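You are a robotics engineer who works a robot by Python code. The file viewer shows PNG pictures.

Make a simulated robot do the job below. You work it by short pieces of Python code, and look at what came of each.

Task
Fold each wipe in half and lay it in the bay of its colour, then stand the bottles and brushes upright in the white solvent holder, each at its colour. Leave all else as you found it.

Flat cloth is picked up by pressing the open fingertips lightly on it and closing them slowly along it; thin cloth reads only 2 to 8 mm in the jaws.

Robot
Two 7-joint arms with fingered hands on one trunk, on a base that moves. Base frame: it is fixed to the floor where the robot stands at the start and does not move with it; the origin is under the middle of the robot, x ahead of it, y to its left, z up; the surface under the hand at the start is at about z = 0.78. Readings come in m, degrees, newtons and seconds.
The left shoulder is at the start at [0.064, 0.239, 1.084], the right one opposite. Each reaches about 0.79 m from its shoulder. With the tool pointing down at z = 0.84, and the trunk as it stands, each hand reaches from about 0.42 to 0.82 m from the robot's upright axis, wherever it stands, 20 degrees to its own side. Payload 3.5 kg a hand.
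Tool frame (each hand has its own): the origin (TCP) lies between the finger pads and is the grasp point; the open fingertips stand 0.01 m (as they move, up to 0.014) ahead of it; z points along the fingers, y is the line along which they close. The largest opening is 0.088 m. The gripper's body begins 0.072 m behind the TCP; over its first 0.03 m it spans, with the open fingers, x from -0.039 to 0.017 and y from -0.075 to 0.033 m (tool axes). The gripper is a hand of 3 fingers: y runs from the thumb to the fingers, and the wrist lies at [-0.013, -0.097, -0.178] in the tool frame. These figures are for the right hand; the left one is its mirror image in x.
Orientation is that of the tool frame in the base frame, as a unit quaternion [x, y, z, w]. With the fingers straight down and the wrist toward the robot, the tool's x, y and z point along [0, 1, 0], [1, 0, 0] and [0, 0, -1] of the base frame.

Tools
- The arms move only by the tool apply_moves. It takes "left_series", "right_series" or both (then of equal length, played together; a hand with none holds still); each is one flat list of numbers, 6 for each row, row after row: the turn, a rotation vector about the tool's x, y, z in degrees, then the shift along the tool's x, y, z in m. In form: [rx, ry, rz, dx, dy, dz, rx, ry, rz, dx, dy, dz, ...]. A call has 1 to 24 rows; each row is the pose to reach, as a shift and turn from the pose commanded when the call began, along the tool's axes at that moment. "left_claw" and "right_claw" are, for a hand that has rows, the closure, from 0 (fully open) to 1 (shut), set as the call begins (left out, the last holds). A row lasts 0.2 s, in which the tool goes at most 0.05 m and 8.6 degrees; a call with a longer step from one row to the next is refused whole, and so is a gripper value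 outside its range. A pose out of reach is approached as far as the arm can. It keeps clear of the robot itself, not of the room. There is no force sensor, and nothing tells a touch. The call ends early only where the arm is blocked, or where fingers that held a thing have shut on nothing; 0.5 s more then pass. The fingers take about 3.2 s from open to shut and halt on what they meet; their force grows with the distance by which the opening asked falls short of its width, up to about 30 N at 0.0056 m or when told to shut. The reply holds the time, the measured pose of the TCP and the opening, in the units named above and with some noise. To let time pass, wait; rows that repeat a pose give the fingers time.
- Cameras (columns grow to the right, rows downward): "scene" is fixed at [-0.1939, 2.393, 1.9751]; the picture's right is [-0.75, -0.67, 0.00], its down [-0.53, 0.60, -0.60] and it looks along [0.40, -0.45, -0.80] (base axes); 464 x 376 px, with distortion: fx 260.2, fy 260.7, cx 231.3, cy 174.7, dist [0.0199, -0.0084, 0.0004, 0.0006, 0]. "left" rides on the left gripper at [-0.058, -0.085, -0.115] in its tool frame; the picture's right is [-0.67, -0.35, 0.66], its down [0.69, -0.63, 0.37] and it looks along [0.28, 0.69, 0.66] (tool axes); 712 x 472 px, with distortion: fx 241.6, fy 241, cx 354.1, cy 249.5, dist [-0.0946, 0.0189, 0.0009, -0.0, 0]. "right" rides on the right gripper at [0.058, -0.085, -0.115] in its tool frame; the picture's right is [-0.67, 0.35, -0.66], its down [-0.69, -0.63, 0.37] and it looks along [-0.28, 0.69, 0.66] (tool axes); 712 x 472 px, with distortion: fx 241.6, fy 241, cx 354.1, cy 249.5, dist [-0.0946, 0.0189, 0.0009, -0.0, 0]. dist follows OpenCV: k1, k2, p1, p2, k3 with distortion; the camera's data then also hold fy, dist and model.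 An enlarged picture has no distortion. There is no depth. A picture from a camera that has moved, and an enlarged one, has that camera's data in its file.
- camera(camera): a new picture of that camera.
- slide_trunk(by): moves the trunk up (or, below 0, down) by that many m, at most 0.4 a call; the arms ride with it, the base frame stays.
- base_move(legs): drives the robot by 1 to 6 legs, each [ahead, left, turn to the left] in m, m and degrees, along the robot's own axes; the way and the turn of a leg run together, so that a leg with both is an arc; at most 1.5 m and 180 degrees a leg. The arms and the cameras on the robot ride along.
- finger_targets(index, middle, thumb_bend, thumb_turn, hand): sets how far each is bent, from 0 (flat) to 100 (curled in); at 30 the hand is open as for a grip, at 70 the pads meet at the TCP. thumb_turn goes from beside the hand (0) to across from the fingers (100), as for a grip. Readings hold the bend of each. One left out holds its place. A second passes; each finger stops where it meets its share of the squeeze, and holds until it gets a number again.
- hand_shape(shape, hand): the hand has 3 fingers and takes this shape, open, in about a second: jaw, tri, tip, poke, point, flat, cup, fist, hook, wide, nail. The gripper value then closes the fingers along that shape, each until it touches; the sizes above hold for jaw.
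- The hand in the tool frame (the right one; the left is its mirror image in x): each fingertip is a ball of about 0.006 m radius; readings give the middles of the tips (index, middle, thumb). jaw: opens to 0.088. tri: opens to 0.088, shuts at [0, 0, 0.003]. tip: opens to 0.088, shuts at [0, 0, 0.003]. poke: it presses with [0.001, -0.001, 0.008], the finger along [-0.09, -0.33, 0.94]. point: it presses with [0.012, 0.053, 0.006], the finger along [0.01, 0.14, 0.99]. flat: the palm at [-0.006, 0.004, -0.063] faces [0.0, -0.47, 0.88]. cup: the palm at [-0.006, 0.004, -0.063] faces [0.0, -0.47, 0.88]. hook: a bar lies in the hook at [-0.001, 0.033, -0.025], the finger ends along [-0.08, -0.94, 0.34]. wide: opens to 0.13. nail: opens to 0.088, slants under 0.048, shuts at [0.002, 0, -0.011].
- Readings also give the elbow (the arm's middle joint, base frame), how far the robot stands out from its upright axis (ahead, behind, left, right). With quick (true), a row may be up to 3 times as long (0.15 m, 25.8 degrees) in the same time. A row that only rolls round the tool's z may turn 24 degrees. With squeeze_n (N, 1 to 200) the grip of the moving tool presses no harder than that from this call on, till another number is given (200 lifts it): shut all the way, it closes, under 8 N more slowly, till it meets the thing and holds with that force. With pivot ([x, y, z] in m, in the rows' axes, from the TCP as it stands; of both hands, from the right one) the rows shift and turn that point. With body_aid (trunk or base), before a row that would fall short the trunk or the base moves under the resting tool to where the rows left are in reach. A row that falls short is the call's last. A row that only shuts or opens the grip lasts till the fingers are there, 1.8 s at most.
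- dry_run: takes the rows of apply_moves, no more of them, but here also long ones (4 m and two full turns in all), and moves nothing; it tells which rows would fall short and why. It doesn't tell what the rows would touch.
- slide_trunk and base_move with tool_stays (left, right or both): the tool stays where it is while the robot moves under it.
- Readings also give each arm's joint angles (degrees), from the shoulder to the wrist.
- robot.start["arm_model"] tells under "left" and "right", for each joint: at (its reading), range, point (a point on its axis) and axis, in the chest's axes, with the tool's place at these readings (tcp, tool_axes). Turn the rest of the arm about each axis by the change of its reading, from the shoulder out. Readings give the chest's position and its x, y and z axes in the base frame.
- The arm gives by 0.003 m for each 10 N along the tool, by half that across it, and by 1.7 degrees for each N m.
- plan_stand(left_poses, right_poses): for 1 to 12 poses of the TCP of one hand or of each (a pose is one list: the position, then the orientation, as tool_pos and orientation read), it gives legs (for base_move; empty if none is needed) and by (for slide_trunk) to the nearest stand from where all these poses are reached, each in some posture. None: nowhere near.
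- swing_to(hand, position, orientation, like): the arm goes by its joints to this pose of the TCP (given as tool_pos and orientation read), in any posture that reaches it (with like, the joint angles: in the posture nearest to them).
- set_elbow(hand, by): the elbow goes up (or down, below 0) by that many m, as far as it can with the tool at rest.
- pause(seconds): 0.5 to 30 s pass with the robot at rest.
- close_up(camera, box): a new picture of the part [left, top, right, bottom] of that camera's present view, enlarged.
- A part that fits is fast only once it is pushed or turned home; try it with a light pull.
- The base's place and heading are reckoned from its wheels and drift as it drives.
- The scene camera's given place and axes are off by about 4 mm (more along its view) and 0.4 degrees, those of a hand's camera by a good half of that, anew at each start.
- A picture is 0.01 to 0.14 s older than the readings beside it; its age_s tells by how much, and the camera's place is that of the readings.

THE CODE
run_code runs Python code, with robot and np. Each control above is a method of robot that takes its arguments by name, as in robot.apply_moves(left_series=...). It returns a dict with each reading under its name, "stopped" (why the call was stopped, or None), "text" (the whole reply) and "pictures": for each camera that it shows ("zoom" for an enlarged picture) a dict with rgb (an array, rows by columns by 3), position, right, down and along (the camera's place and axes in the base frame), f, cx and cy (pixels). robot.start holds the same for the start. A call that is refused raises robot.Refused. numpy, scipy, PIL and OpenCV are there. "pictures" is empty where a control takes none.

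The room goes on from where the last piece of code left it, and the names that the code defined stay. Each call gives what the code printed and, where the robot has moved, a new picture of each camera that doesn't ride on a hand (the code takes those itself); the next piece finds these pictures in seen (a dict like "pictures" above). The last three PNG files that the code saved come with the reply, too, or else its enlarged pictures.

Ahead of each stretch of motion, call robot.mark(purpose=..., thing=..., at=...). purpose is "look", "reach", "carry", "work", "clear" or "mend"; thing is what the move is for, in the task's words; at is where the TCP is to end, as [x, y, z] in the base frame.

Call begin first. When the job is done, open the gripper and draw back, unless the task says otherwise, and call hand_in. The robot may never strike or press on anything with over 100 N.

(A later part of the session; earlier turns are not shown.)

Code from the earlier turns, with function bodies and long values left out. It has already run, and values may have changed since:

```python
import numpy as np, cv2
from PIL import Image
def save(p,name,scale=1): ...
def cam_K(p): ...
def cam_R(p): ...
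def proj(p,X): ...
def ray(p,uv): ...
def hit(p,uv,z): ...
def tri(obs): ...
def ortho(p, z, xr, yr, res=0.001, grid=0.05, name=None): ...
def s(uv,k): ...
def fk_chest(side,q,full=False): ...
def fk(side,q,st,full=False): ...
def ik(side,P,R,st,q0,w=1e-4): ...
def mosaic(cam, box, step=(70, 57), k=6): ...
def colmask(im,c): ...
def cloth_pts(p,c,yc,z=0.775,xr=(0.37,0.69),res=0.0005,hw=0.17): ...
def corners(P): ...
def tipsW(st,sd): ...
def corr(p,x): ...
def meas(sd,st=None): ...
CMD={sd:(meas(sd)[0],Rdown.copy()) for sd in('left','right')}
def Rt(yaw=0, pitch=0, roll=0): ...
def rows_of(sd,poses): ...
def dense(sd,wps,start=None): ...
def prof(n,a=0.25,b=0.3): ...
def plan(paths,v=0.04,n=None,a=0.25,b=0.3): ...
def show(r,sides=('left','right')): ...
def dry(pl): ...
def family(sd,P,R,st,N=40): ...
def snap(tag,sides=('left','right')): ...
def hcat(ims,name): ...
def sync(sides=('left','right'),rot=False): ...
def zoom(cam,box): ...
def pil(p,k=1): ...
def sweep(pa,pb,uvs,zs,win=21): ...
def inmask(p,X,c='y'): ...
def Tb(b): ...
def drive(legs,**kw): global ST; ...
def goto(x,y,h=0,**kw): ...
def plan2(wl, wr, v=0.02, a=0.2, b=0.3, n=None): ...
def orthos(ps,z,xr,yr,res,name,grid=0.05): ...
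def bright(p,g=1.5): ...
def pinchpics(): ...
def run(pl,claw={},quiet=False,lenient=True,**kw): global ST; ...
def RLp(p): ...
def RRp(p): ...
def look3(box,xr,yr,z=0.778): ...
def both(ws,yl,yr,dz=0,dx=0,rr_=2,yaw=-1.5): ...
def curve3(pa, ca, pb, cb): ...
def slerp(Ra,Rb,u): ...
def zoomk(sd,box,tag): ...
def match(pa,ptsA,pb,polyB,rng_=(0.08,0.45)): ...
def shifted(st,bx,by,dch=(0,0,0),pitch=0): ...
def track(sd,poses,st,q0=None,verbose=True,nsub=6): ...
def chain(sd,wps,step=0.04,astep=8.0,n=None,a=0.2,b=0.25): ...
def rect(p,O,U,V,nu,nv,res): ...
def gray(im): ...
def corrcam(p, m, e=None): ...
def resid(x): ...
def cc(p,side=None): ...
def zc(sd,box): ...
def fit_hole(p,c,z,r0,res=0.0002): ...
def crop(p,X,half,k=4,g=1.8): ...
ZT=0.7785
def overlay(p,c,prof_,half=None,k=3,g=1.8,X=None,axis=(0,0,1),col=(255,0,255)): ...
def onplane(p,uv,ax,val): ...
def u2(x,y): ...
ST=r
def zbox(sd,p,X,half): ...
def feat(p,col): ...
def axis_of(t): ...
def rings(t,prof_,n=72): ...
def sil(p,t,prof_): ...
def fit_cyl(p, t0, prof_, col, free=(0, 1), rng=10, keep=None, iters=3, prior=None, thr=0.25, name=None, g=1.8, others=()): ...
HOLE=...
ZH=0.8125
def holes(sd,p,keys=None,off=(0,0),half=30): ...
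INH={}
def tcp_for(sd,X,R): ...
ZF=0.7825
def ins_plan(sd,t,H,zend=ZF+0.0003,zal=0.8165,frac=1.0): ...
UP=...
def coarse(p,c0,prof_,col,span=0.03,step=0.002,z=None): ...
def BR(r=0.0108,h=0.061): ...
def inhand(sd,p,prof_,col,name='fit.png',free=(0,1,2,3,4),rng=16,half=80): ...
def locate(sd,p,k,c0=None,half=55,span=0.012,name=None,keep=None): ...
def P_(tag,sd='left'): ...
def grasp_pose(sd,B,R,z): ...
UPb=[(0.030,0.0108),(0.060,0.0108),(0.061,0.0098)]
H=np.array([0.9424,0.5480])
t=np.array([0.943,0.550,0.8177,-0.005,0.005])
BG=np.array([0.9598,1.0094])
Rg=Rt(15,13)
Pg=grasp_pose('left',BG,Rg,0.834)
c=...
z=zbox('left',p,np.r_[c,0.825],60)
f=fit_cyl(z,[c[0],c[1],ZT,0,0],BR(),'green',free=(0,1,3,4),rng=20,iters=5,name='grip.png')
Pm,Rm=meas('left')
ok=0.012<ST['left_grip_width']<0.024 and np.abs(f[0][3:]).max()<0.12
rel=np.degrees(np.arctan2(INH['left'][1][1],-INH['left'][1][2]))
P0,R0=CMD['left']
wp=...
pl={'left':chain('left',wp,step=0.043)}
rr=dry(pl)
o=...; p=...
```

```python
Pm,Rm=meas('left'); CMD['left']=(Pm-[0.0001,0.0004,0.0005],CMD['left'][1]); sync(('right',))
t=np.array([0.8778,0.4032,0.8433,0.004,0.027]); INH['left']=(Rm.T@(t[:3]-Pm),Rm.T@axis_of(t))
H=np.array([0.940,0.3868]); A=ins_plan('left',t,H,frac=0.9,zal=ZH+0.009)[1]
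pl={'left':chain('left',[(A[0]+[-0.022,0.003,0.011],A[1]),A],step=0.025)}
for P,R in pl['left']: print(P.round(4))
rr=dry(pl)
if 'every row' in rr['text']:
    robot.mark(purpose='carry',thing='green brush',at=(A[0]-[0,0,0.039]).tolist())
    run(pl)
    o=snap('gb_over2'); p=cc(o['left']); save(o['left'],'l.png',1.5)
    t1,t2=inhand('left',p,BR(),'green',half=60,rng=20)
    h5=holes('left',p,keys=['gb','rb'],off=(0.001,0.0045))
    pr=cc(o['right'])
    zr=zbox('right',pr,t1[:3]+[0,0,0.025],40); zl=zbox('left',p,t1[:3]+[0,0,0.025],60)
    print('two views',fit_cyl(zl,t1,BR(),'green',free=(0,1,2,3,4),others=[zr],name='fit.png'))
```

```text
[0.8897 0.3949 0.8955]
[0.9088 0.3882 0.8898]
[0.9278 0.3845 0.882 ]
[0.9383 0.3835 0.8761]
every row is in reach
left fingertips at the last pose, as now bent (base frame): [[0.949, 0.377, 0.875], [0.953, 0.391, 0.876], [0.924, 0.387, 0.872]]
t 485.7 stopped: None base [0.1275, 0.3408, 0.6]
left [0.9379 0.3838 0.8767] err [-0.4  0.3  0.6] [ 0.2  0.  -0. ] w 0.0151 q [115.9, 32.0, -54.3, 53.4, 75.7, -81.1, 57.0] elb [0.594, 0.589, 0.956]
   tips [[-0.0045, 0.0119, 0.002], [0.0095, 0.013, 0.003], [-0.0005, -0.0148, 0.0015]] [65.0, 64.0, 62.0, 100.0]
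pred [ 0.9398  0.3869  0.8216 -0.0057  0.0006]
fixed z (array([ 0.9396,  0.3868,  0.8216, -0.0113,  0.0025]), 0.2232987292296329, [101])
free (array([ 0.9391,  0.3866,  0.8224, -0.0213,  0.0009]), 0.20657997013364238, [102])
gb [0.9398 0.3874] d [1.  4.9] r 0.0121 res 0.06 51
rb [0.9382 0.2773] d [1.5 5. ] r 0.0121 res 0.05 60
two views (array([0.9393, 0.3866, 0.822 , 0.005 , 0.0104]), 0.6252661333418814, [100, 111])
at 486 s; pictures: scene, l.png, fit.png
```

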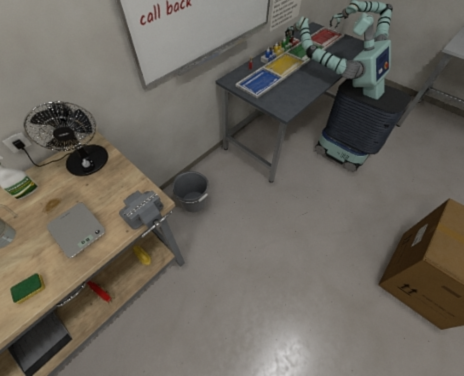

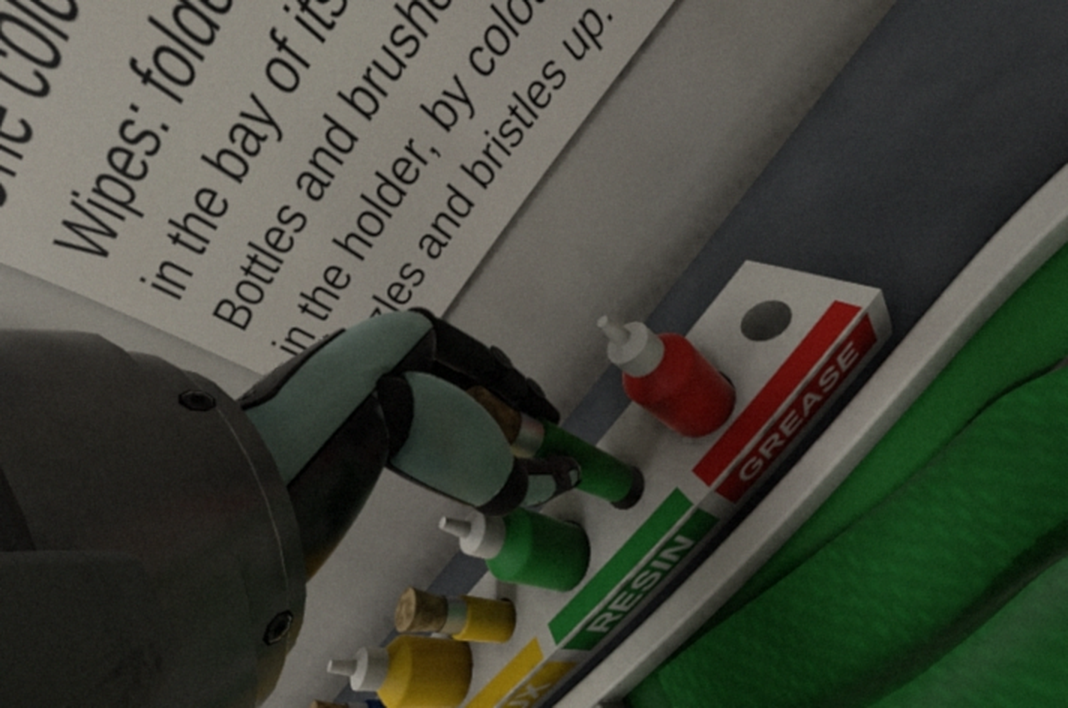

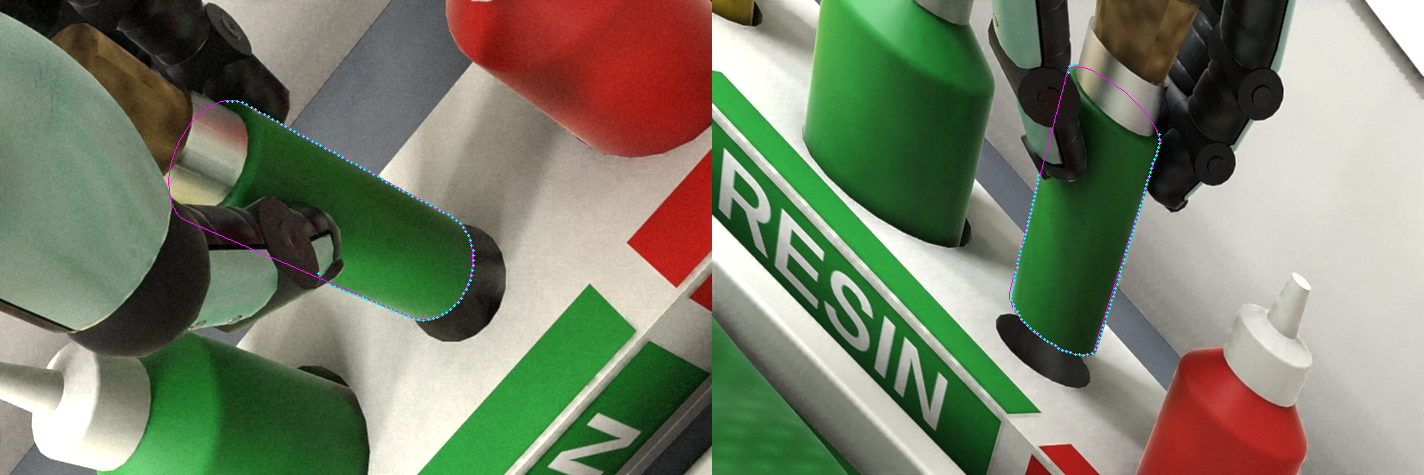

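```python
H=np.array([0.9399,0.3872]); t=np.array([0.9394,0.3867,0.8218,-0.005,0.004])
pl={'left':ins_plan('left',t,H,frac=0.5)}
rr=dry(pl)
if 'every row' in rr['text']:
    robot.mark(purpose='carry',thing='green brush',at=pl['left'][-1][0].tolist())
    run(pl)
    o=snap('gb_in'); p=cc(o['left']); pr=cc(o['right'])
    z=zbox('left',p,np.r_[H,0.825],60); zr=zbox('right',pr,np.r_[H,0.83],40)
    print(fit_cyl(z,[H[0],H[1],ZF,0,0],UPb,'green',free=(0,1,2),rng=14,others=[zr],name='fit.png'))
BRd=np.array([0.9696,0.8423]); P0,R0=CMD['left']; Rg=Rt(20,17.5); Pg=grasp_pose('left',BRd,Rg,0.8335)
wp=[(P0+[-0.001,0,0.03],None),(P0+[-0.006,0.0,0.068],Rt(-11,11)),([0.905,0.44,0.928],Rt(-6,12)),([0.90,0.61,0.925],Rt(7,15)),([0.928,0.775,0.912],Rt(17,17.5)),(Pg+[-0.008,-0.005,0.058],Rg),(Pg+[-0.0005,0,0.03],Rg),(Pg,Rg)]
pl={'left':chain('left',wp,step=0.04)}
track('left',pl['left'],ST,nsub=1); rr=dry(pl)
```

```text
every row is in reach
left fingertips at the last pose, as now bent (base frame): [[0.95, 0.377, 0.836], [0.954, 0.392, 0.837], [0.924, 0.387, 0.833]]
t 487.6 stopped: None base [0.1276, 0.3408, 0.6]
left [0.9385 0.3841 0.8377] err [-0.4  0.3  0.6] [-0.1  0.2  0.1] w 0.0151 q [111.8, 32.1, -55.1, 55.7, 72.5, -78.1, 58.2] elb [0.595, 0.595, 0.934]
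   tips [[-0.0045, 0.0119, 0.002], [0.0095, 0.013, 0.003], [-0.0005, -0.0148, 0.0015]] [65.0, 64.0, 62.0, 100.0]
(array([0.939 , 0.387 , 0.7829, 0.    , 0.    ]), 1.1053039551533743, [78, 61])
  left [0.939 0.384 0.851] [113.  32. -55.  55.  73. -78.  57.] e 0.0 0.0 elb [0.6  0.59 0.94]
  left [0.938 0.384 0.872] [114.  31. -51.  54.  74. -81.  56.] e 0.0 0.0 elb [0.6  0.59 0.95]
  left [0.934 0.384 0.901] [116.  32. -50.  53.  76. -84.  56.] e 0.0 0.0 elb [0.6  0.59 0.96]
  left [0.917 0.406 0.921] [115.  38. -49.  63.  78. -89.  63.] e 0.0 0.0 elb [0.59 0.62 0.96]
  left [0.905 0.442 0.928] [113.  44. -49.  70.  80. -93.  68.] e 0.0 0.0 elb [0.59 0.65 0.96]
  left [0.903 0.481 0.928] [111.  49. -48.  75.  80. -95.  71.] e 0.0 0.0 elb [0.58 0.68 0.96]
  left [0.901 0.52  0.927] [107.  52. -44.  77.  78. -97.  71.] e 0.0 0.0 elb [0.57 0.7  0.95]
  left [0.9   0.559 0.926] [105.  56. -42.  79.  78. -96.  71.] e 0.0 0.0 elb [0.56 0.72 0.95]
  left [0.9   0.599 0.925] [103.  61. -41.  80.  78. -95.  70.] e 0.0 0.0 elb [0.55 0.74 0.94]
  left [0.901 0.638 0.924] [101.  64. -40.  79.  77. -92.  68.] e 0.0 0.0 elb [0.54 0.76 0.94]
  left [0.905 0.677 0.922] [ 99.  67. -39.  77.  76. -89.  64.] e 0.0 0.0 elb [0.53 0.77 0.94]
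  left [0.913 0.715 0.919] [ 98.  68. -38.  73.  75. -85.  60.] e 0.0 0.0 elb [0.52 0.78 0.94]
  left [0.922 0.753 0.915] [ 97.  68. -38.  67.  73. -81.  55.] e 0.0 0.0 elb [0.52 0.78 0.94]
  left [0.934 0.79  0.91 ] [ 99.  67. -38.  58.  72. -76.  49.] e 0.0 0.0 elb [0.52 0.77 0.94]
  left [0.951 0.822 0.901] [102.  63. -38.  44.  70. -70.  39.] e 0.0 0.0 elb [0.54 0.75 0.95]
  left [0.965 0.838 0.882] [106.  59. -39.  30.  69. -62.  30.] e 0.0 0.0 elb [0.55 0.73 0.95]
  left [0.969 0.84  0.859] [104.  58. -39.  29.  68. -59.  28.] e 0.0 0.0 elb [0.56 0.73 0.94]
  left [0.969 0.84  0.843] [101.  58. -39.  30.  68. -58.  29.] e 0.0 0.0 elb [0.55 0.73 0.93]
  left [0.969 0.84  0.834] [100.  58. -39.  31.  67. -57.  30.] e 0.0 0.0 elb [0.55 0.73 0.93]
every row is in reach
left fingertips at the last pose, as now bent (base frame): [[0.982, 0.841, 0.834], [0.978, 0.855, 0.835], [0.956, 0.836, 0.827]]
at 488 s; pictures: scene, fit.png
```

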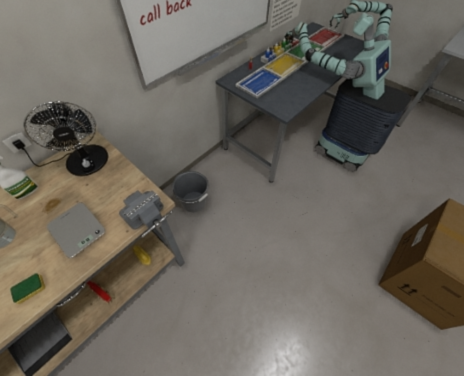

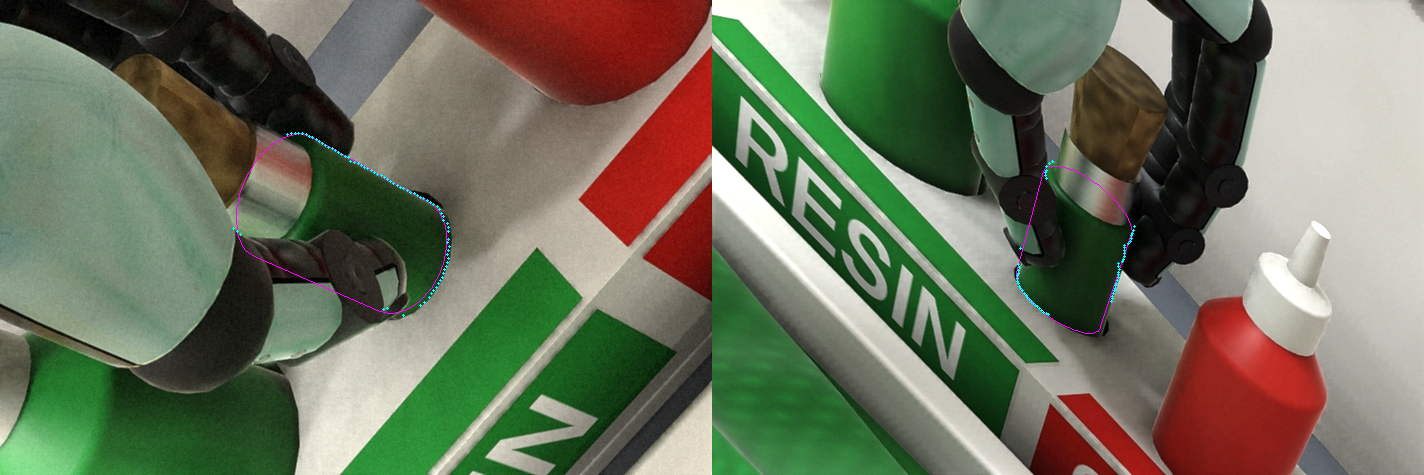

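```python
robot.mark(purpose='clear',thing='green brush',at=wp[1][0].tolist())
run({'left':[CMD['left']]},claw={'left':0.58},quiet=True); print(ST['left_grip_width'])
robot.mark(purpose='reach',thing='red brush',at=Pg.tolist())
run(pl,claw={'left':0.47})
o=snap('rb_at'); p=cc(o['left']); save(o['left'],'l.png',1.5); save(o['right'],'r.png',1.5)
c=locate('left',p,'rb',c0=BRd,half=60,span=0.004,name='fit.png')
Pm,Rm=meas('left'); print('brush in tool',Rm.T@(np.r_[c,Pm[2]-0.003]-Pm))
```

```text
0.0367
t 493.3 stopped: None base [0.1275, 0.3408, 0.6]
left [0.9689 0.8434 0.8336] err [-0.5  3.1  0.1] [-0.   0.3  0.2] w 0.0451 q [101.2, 59.7, -44.6, 32.7, 70.8, -56.6, 31.8] elb [0.546, 0.741, 0.933]
   tips [[-0.0046, 0.0288, 0.0028], [0.0093, 0.0287, 0.0031], [0.0, -0.0305, 0.0023]] [49.0, 49.0, 51.0, 100.0]
rb [0.97  0.842] [0.9704 0.8422] d [0.2 1.6] 0.31 [136]
brush in tool [-0.0016  0.0001  0.0032]
at 493 s; pictures: scene, l.png, r.png, fit.png
```

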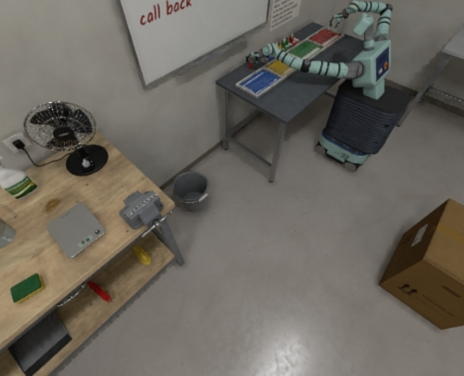

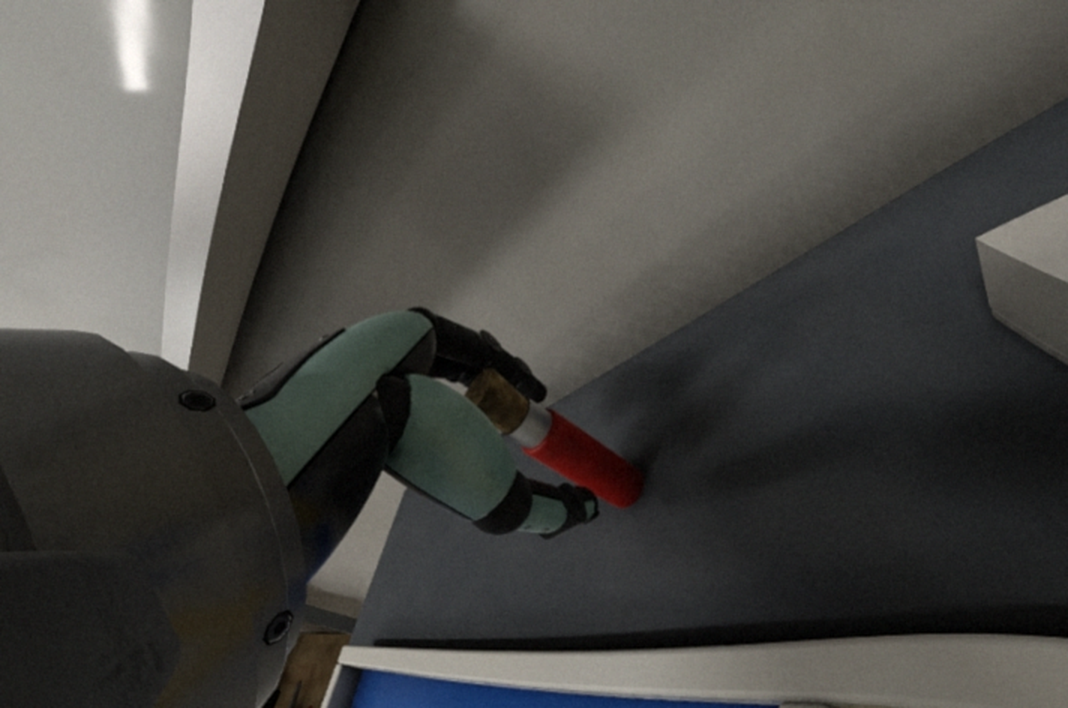

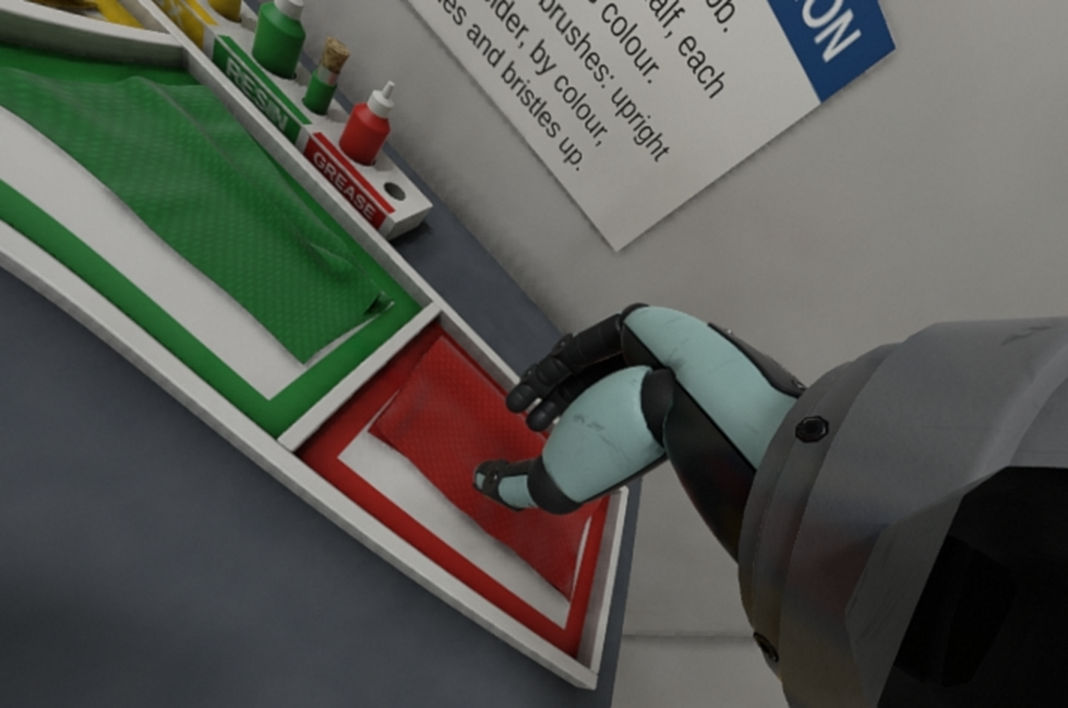

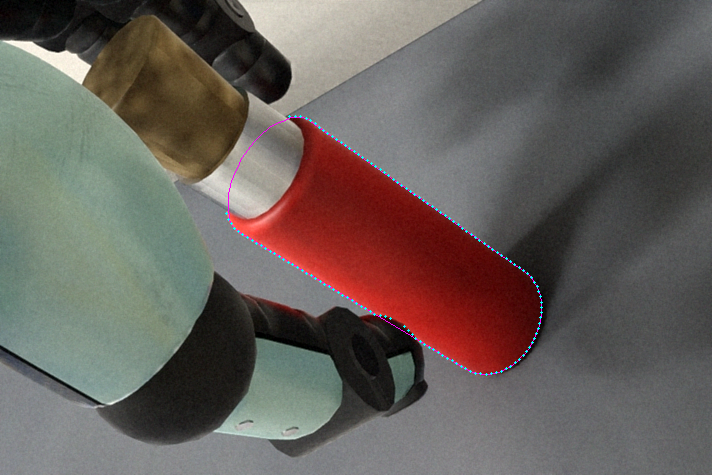

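```python
P0,R0=CMD['left']; Pn=P0-R0[:,0]*0.0021
r=run({'left':[(Pn,R0)]*7},claw={'left':1.0},squeeze_n=10)
o=snap('rb_grip',('left',)); p=cc(o['left'])
z=zbox('left',p,np.r_[c,0.825],60)
f=fit_cyl(z,[c[0],c[1],ZT,0,0],BR(),'red',free=(0,1,3,4),rng=20,iters=5,name='grip.png'); print(f)
Pm,Rm=meas('left'); INH['left']=(Rm.T@(f[0][:3]-Pm),Rm.T@axis_of(f[0])); print(INH)
rel=np.degrees(np.arctan2(INH['left'][1][1],-INH['left'][1][2])); print('lean in hand',rel)
```

```text
t 495.9 stopped: None base [0.1276, 0.3408, 0.6]
left [0.9697 0.839  0.8334] err [-0.4  0.7 -0.1] [-0.   0.3  0.2] w 0.0162 q [101.0, 59.7, -44.7, 33.7, 70.4, -57.1, 33.1] elb [0.546, 0.741, 0.932]
   tips [[-0.0049, 0.0117, 0.0034], [0.0092, 0.0122, 0.003], [-0.0003, -0.0166, 0.0025]] [65.0, 65.0, 60.0, 100.0]
(array([ 0.9724,  0.8423,  0.7785, -0.0464, -0.0229]), 0.3064098637194661, [109])
{'left': (array([ 0.0021, -0.0127,  0.0535]), array([-0.0041,  0.2462, -0.9692]))}
lean in hand 14.251387351384418
at 496 s; pictures: scene, grip.png
```

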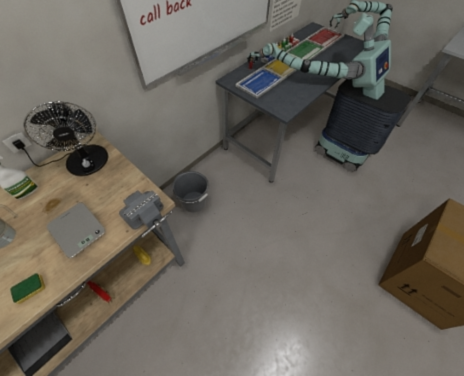

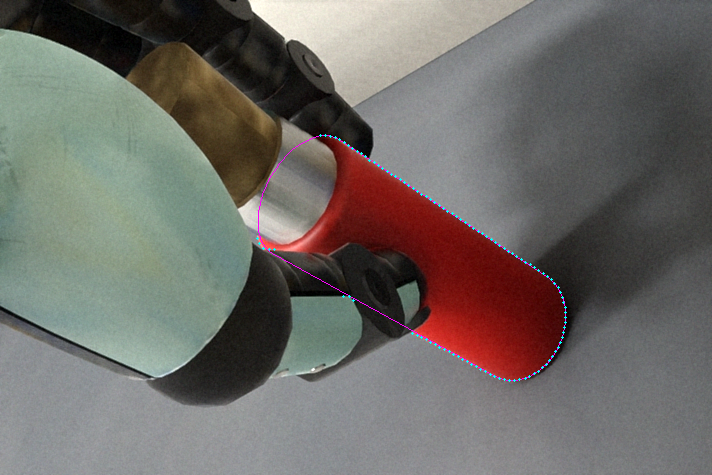

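```python
Rp=Rt(-20,13.5); H=np.array([0.9383,0.2772]); P0,R0=CMD['left']
Ph=tcp_for('left',np.r_[H,ZH+0.010],Rp)-[0.0003,0.0004,0]
wp=[(P0+[-0.005,-0.002,0.028],None),([0.92,0.80,0.893],Rt(18,17)),([0.885,0.70,0.899],Rt(12,16.5)),([0.878,0.52,0.901],Rt(-1,15.5)),([0.878,0.37,0.90],Rt(-13,14.5)),([0.902,0.292,0.89],Rt(-19,13.5)),(Ph,Rp)]
pl={'left':chain('left',wp,step=0.043,b=0.35)}
track('left',pl['left'][-5:],ST,nsub=4); rr=dry(pl); print(len(pl['left']))
if 'every row' in rr['text']:
    robot.mark(purpose='carry',thing='red brush',at=(Ph-[0,0,0.04]).tolist())
    run(pl)
    o=snap('rb_over2'); p=cc(o['left']); save(o['left'],'l.png',1.5)
    t1,t2=inhand('left',p,BR(),'red',half=60,rng=25)
    h5=holes('left',p,keys=['rb'],off=(0.0015,0.005))
    pr=cc(o['right']); h5r=holes('right',pr,keys=['rb'],off=(0.0015,0.005))
    zr=zbox('right',pr,t1[:3]+[0,0,0.025],40); zl=zbox('left',p,t1[:3]+[0,0,0.025],60)
    print('two views',fit_cyl(zl,t1,BR(),'red',free=(0,1,2,3,4),others=[zr],name='fit.png'))
```

```text
left [0.89  0.313 0.895] [116.  31. -55.  66.  75. -83.  65.] e 0.0 0.0 elb [0.6  0.58 0.95]
  left [0.902 0.293 0.89 ] [118.  27. -55.  58.  74. -79.  60.] e 0.0 0.0 elb [0.6  0.56 0.96]
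  left [0.916 0.282 0.885] [119.  22. -55.  49.  74. -74.  54.] e 0.0 0.0 elb [0.6  0.53 0.96]
  left [0.929 0.277 0.88 ] [121.  19. -55.  41.  74. -71.  48.] e 0.0 0.0 elb [0.59 0.51 0.96]
  left [0.937 0.275 0.878] [122.  16. -55.  34.  74. -68.  44.] e 0.0 0.0 elb [0.59 0.5  0.96]
every row is in reach
left fingertips at the last pose, as now bent (base frame): [[0.947, 0.267, 0.878], [0.952, 0.28, 0.878], [0.922, 0.281, 0.872]]
20
t 501.2 stopped: None base [0.1275, 0.3408, 0.6]
left [0.9374 0.2766 0.8777] err [0.3 1.7 0.2] [-0.1  0.3  0.3] w 0.0157 q [121.7, 16.2, -52.8, 34.4, 73.1, -69.0, 44.4] elb [0.584, 0.501, 0.965]
   tips [[-0.0042, 0.0124, 0.0028], [0.0092, 0.0122, 0.003], [0.0, -0.0158, 0.0017]] [65.0, 65.0, 61.0, 100.0]
pred [ 0.938   0.2784  0.8227  0.0166 -0.007 ]
fixed z (array([ 0.9388,  0.2774,  0.8227, -0.005 ,  0.0151]), 0.23904122956138707, [109])
free (array([ 0.9379,  0.2772,  0.8241, -0.02  ,  0.0163]), 0.15311271918998415, [107])
rb [0.9382 0.2773] d [1.5 5. ] r 0.0121 res 0.06 52
rb [0.939  0.2774] d [2.3 5.1] r 0.0121 res 0.05 49
two views (array([0.938 , 0.2772, 0.8237, 0.0017, 0.019 ]), 0.34977466109398847, [104, 115])
at 501 s; pictures: scene, l.png, fit.png
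```

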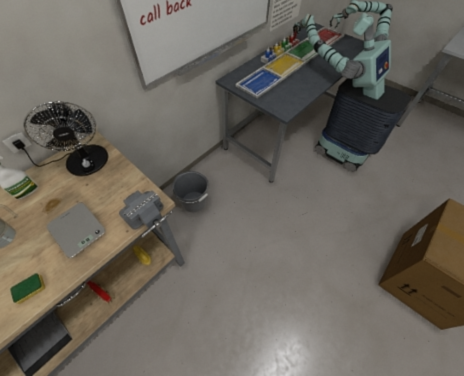

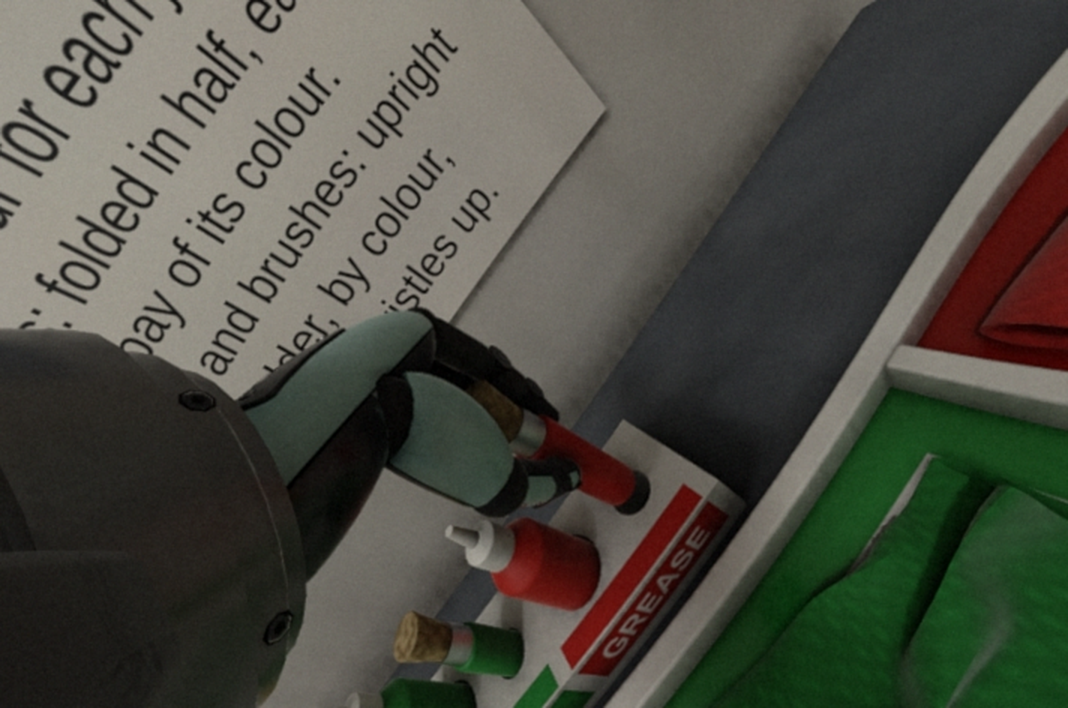

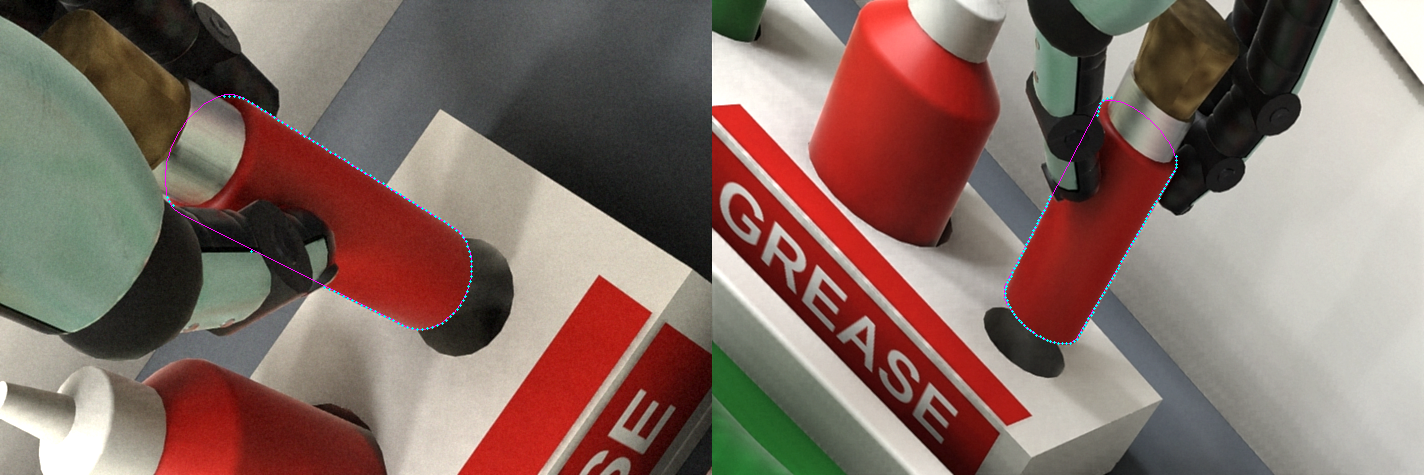

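```python
H=np.array([0.9385,0.2773]); t=np.array([0.9382,0.2773,0.8235,-0.002,0.017])
pl={'left':ins_plan('left',t,H+[0.0002,0.0008],frac=0.8)}
rr=dry(pl)
if 'every row' in rr['text']:
    robot.mark(purpose='carry',thing='red brush',at=pl['left'][-1][0].tolist())
    run(pl)
    o=snap('rb_in'); p=cc(o['left']); pr=cc(o['right'])
    z=zbox('left',p,np.r_[H,0.825],60); zr=zbox('right',pr,np.r_[H,0.83],40)
    print(fit_cyl(z,[H[0],H[1],ZF,0,0],UPb,'red',free=(0,1,2),rng=14,others=[zr],name='fit.png'))
```

```text
every row is in reach
left fingertips at the last pose, as now bent (base frame): [[0.948, 0.268, 0.837], [0.952, 0.28, 0.837], [0.923, 0.281, 0.831]]
t 502.9 stopped: None base [0.1276, 0.3408, 0.6]
left [0.9369 0.276  0.8376] err [-0.8  1.   0.8] [ 0.   0.2 -0.1] w 0.0157 q [117.2, 16.6, -54.2, 38.2, 69.6, -66.8, 46.3] elb [0.588, 0.509, 0.941]
   tips [[-0.0042, 0.0124, 0.0028], [0.0092, 0.0122, 0.003], [0.0, -0.0158, 0.0017]] [65.0, 65.0, 61.0, 100.0]
(array([0.9376, 0.2776, 0.7824, 0.    , 0.    ]), 0.7219643562746114, [83, 98])
at 503 s; pictures: scene, fit.png
```

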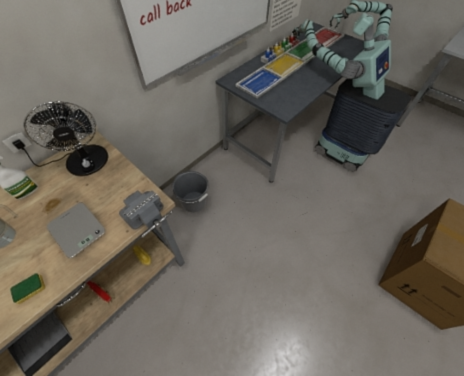

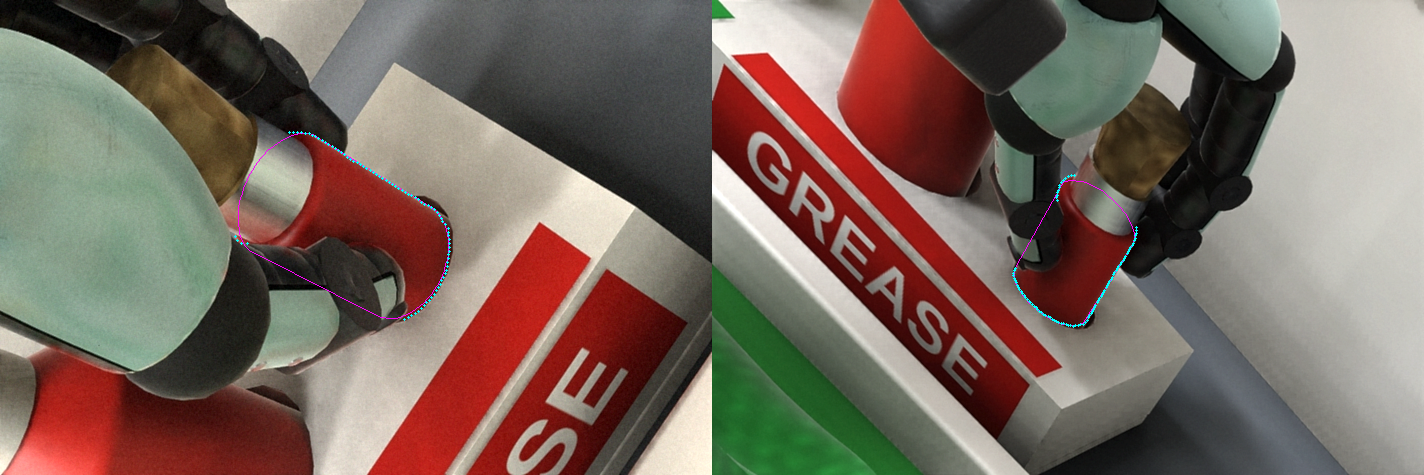

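```python
P0,R0=CMD['left']
wl=[(P0+[-0.001,0,0.03],None),(P0+[-0.007,0.002,0.068],Rt(-19,13)),([0.86,0.33,0.94],Rt(-11,10)),([0.70,0.56,0.965],Rt(12,3))]
pL=chain('left',wl,step=0.045)
pR=chain('right',[([0.685,0.09,0.965],Rt(0,2,0))],n=len(pL))
pl={'left':pL,'right':pR}; print(len(pL))
track('left',pL,ST,nsub=1); rr=dry(pl)
if 'every row' in rr['text']:
    robot.mark(purpose='clear',thing='red brush',at=[0.70,0.56,0.965])
    run({'left':[CMD['left']]},claw={'left':0.58},quiet=True); print(ST['left_grip_width'])
    run(pl,claw={'left':0.0,'right':0.0},squeeze_n=200)
    o=snap('final'); save(o['left'],'l.png',1.5); save(o['right'],'r.png',1.5)
    zs=zoom('scene',[205,10,355,110]); save(zs,'zs.png',2)
```

```text
13
  left [0.937 0.275 0.853] [119.  16. -54.  36.  70. -67.  45.] e 0.0 0.0 elb [0.59 0.5  0.95]
  left [0.935 0.275 0.882] [122.  16. -52.  34.  73. -70.  44.] e 0.0 0.0 elb [0.59 0.5  0.96]
  left [0.92  0.283 0.917] [123.  20. -51.  41.  75. -78.  52.] e 0.0 0.0 elb [0.59 0.51 0.98]
  left [0.888 0.306 0.932] [121.  27. -52.  58.  79. -90.  66.] e 0.0 0.0 elb [0.59 0.55 0.98]
  left [0.857 0.333 0.941] [ 120.   34.  -53.   71.   84. -100.   78.] e 0.0 0.0 elb [0.59 0.59 0.98]
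  left [0.828 0.363 0.947] [ 121.   41.  -54.   81.   91. -108.   89.] e 0.0 0.0 elb [0.59 0.62 0.99]
  left [0.801 0.395 0.953] [ 121.   47.  -56.   90.   98. -114.   98.] e 0.0 0.0 elb [0.58 0.65 1.  ]
  left [0.775 0.428 0.958] [ 123.   55.  -57.   97.  105. -118.  105.] e 0.0 0.0 elb [0.56 0.69 1.02]
  left [0.752 0.462 0.961] [ 123.   62.  -58.  104.  111. -120.  110.] e 0.0 0.0 elb [0.54 0.72 1.02]
  left [0.73  0.499 0.964] [ 124.   69.  -58.  109.  116. -121.  113.] e 0.0 0.0 elb [0.52 0.75 1.03]
  left [0.715 0.529 0.965] [ 124.   75.  -58.  113.  119. -122.  114.] e 0.0 0.0 elb [0.5  0.77 1.03]
  left [0.705 0.549 0.965] [ 123.   78.  -57.  115.  121. -124.  115.] e 0.0 0.0 elb [0.49 0.78 1.03]
  left [0.7   0.56  0.965] [ 122.   80.  -56.  116.  122. -124.  115.] e 0.0 0.0 elb [0.48 0.79 1.03]
every row is in reach
left fingertips at the last pose, as now bent (base frame): [[0.713, 0.559, 0.964], [0.71, 0.572, 0.964], [0.684, 0.557, 0.964]]
right fingertips at the last pose, as now bent (base frame): [[0.704, 0.097, 0.963], [0.705, 0.083, 0.963], [0.665, 0.092, 0.963]]
0.0358
t 507.9 stopped: None base [0.1275, 0.3408, 0.6]
left [0.6996 0.5607 0.9662] err [-0.4  0.7  1.2] [-0.2  0.4 -0.2] w 0.0815 q [123.1, 80.0, -56.7, 115.4, 123.1, -124.1, 115.1] elb [0.476, 0.793, 1.035]
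   tips [[-0.005, 0.0505, 0.0015], [0.0098, 0.0504, 0.0048], [-0.0001, -0.0508, 0.0008]] [30.0, 30.0, 34.0, 98.0]
right [0.685  0.0921 0.9655] err [0.  2.1 0.5] [0.3 0.4 0.2] w 0.0832 q [149.3, 96.0, -90.0, 118.9, -117.9, 96.3, -153.4] elb [0.407, -0.139, 1.065]
   tips [[0.0051, 0.0486, 0.002], [-0.0085, 0.0495, 0.0026], [-0.0002, -0.0497, 0.001]] [30.0, 30.0, 33.0, 98.0]
at 509 s; pictures: scene, l.png, r.png, zs.png
```

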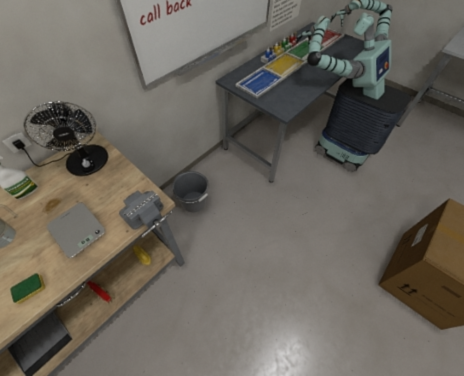

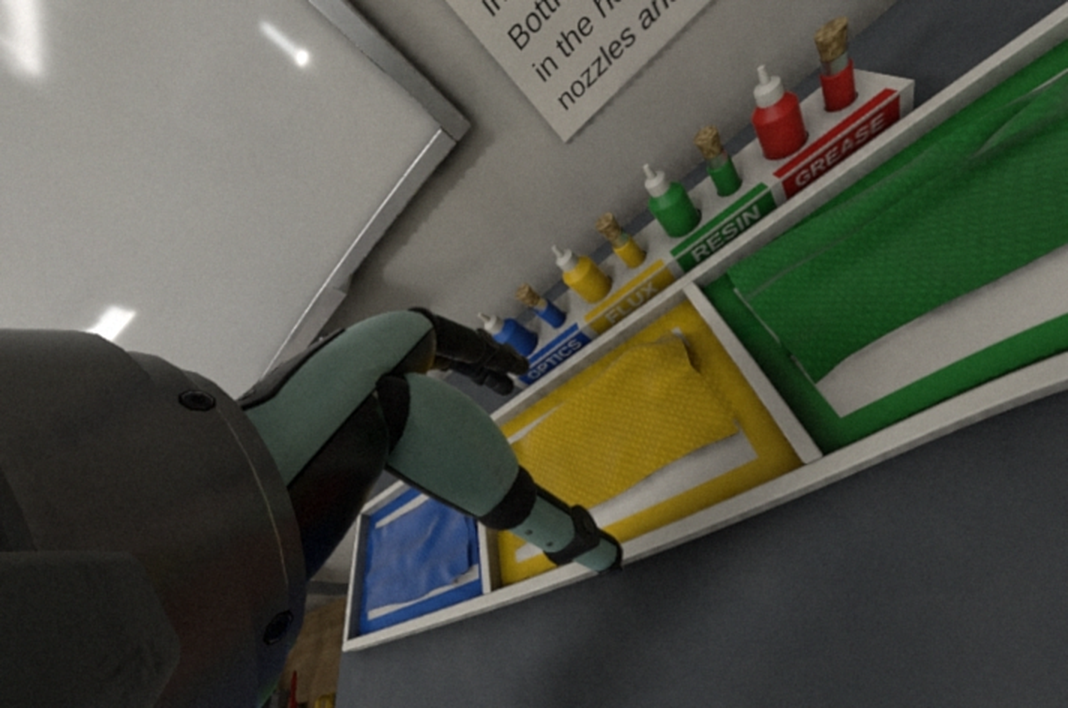

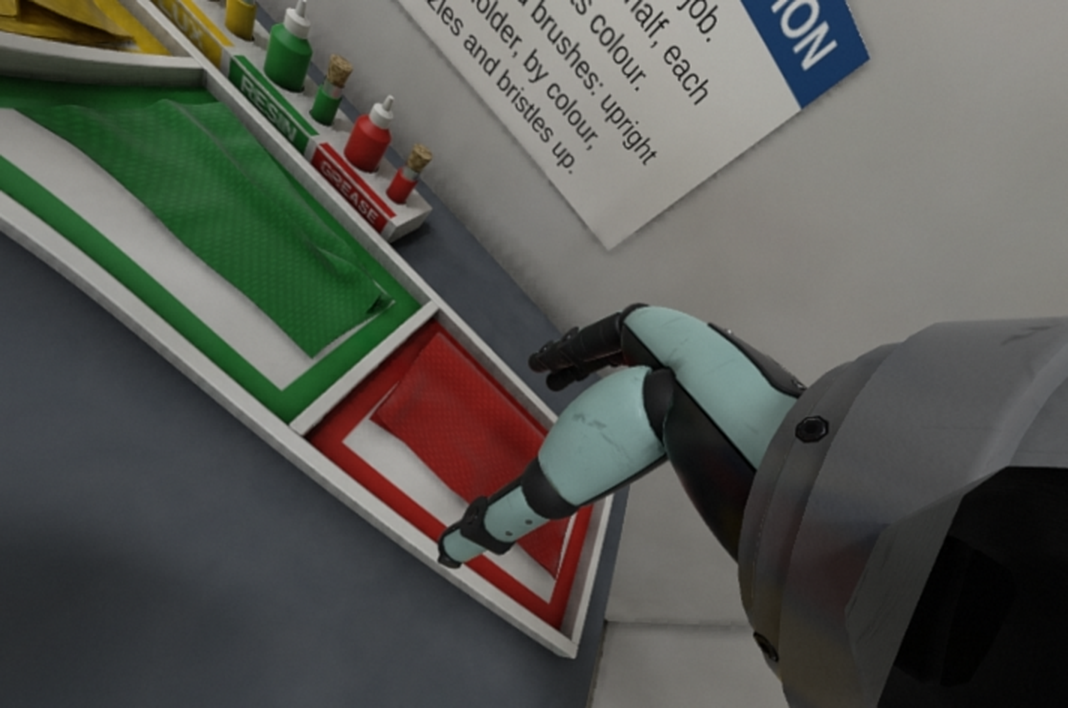

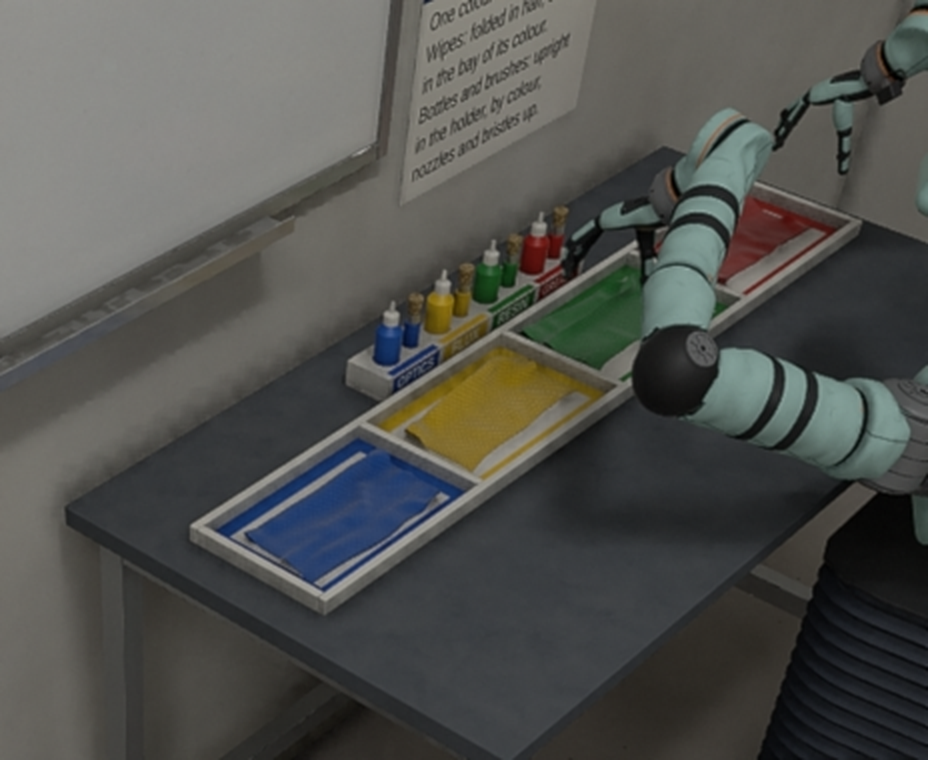

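```python
p=cc(o['left']); pr=cc(o['right'])
ims=[]
for k in HOLE:
    c=np.array(HOLE[k])+[0.001,0.0045]; z=zbox('left',p,np.r_[c,0.845],42)
    prof_=[(0.030,0.0178),(0.070,0.0178),(0.091,0.010),(0.108,0.002)] if k[1]=='B' else [(0.030,0.0108),(0.061,0.0108),(0.093,0.0105)]
    ims.append(overlay(z,np.r_[c,ZF],prof_,half=225,k=1,g=1.5,X=np.r_[c,0.85]))
I=Image.new('RGB',(1800,900))
for i,im in enumerate(ims): I.paste(im,((i%4)*450,(i//4)*450))
I.save('seat.png')
def top(pp_,y0,y1):
    res=0.0005; im,X=rect(pp_,np.array([0.93,y1,0.784]),[0,-1,0],[-1,0,0],int((y1-y0)/res),int(0.28/res),res); return Image.fromarray(np.clip(im.astype(np.float32)*1.6,0,255).astype(np.uint8))
a=top(P_('rb_hover'),0.48,1.16); b=top(pr,-0.2,0.50)
I=Image.new('RGB',(1400,1120)); I.paste(a,(0,0)); I.paste(b,(0,560)); I.save('tops.png')
```

```text
at 512 s; pictures: seat.png, tops.png
```

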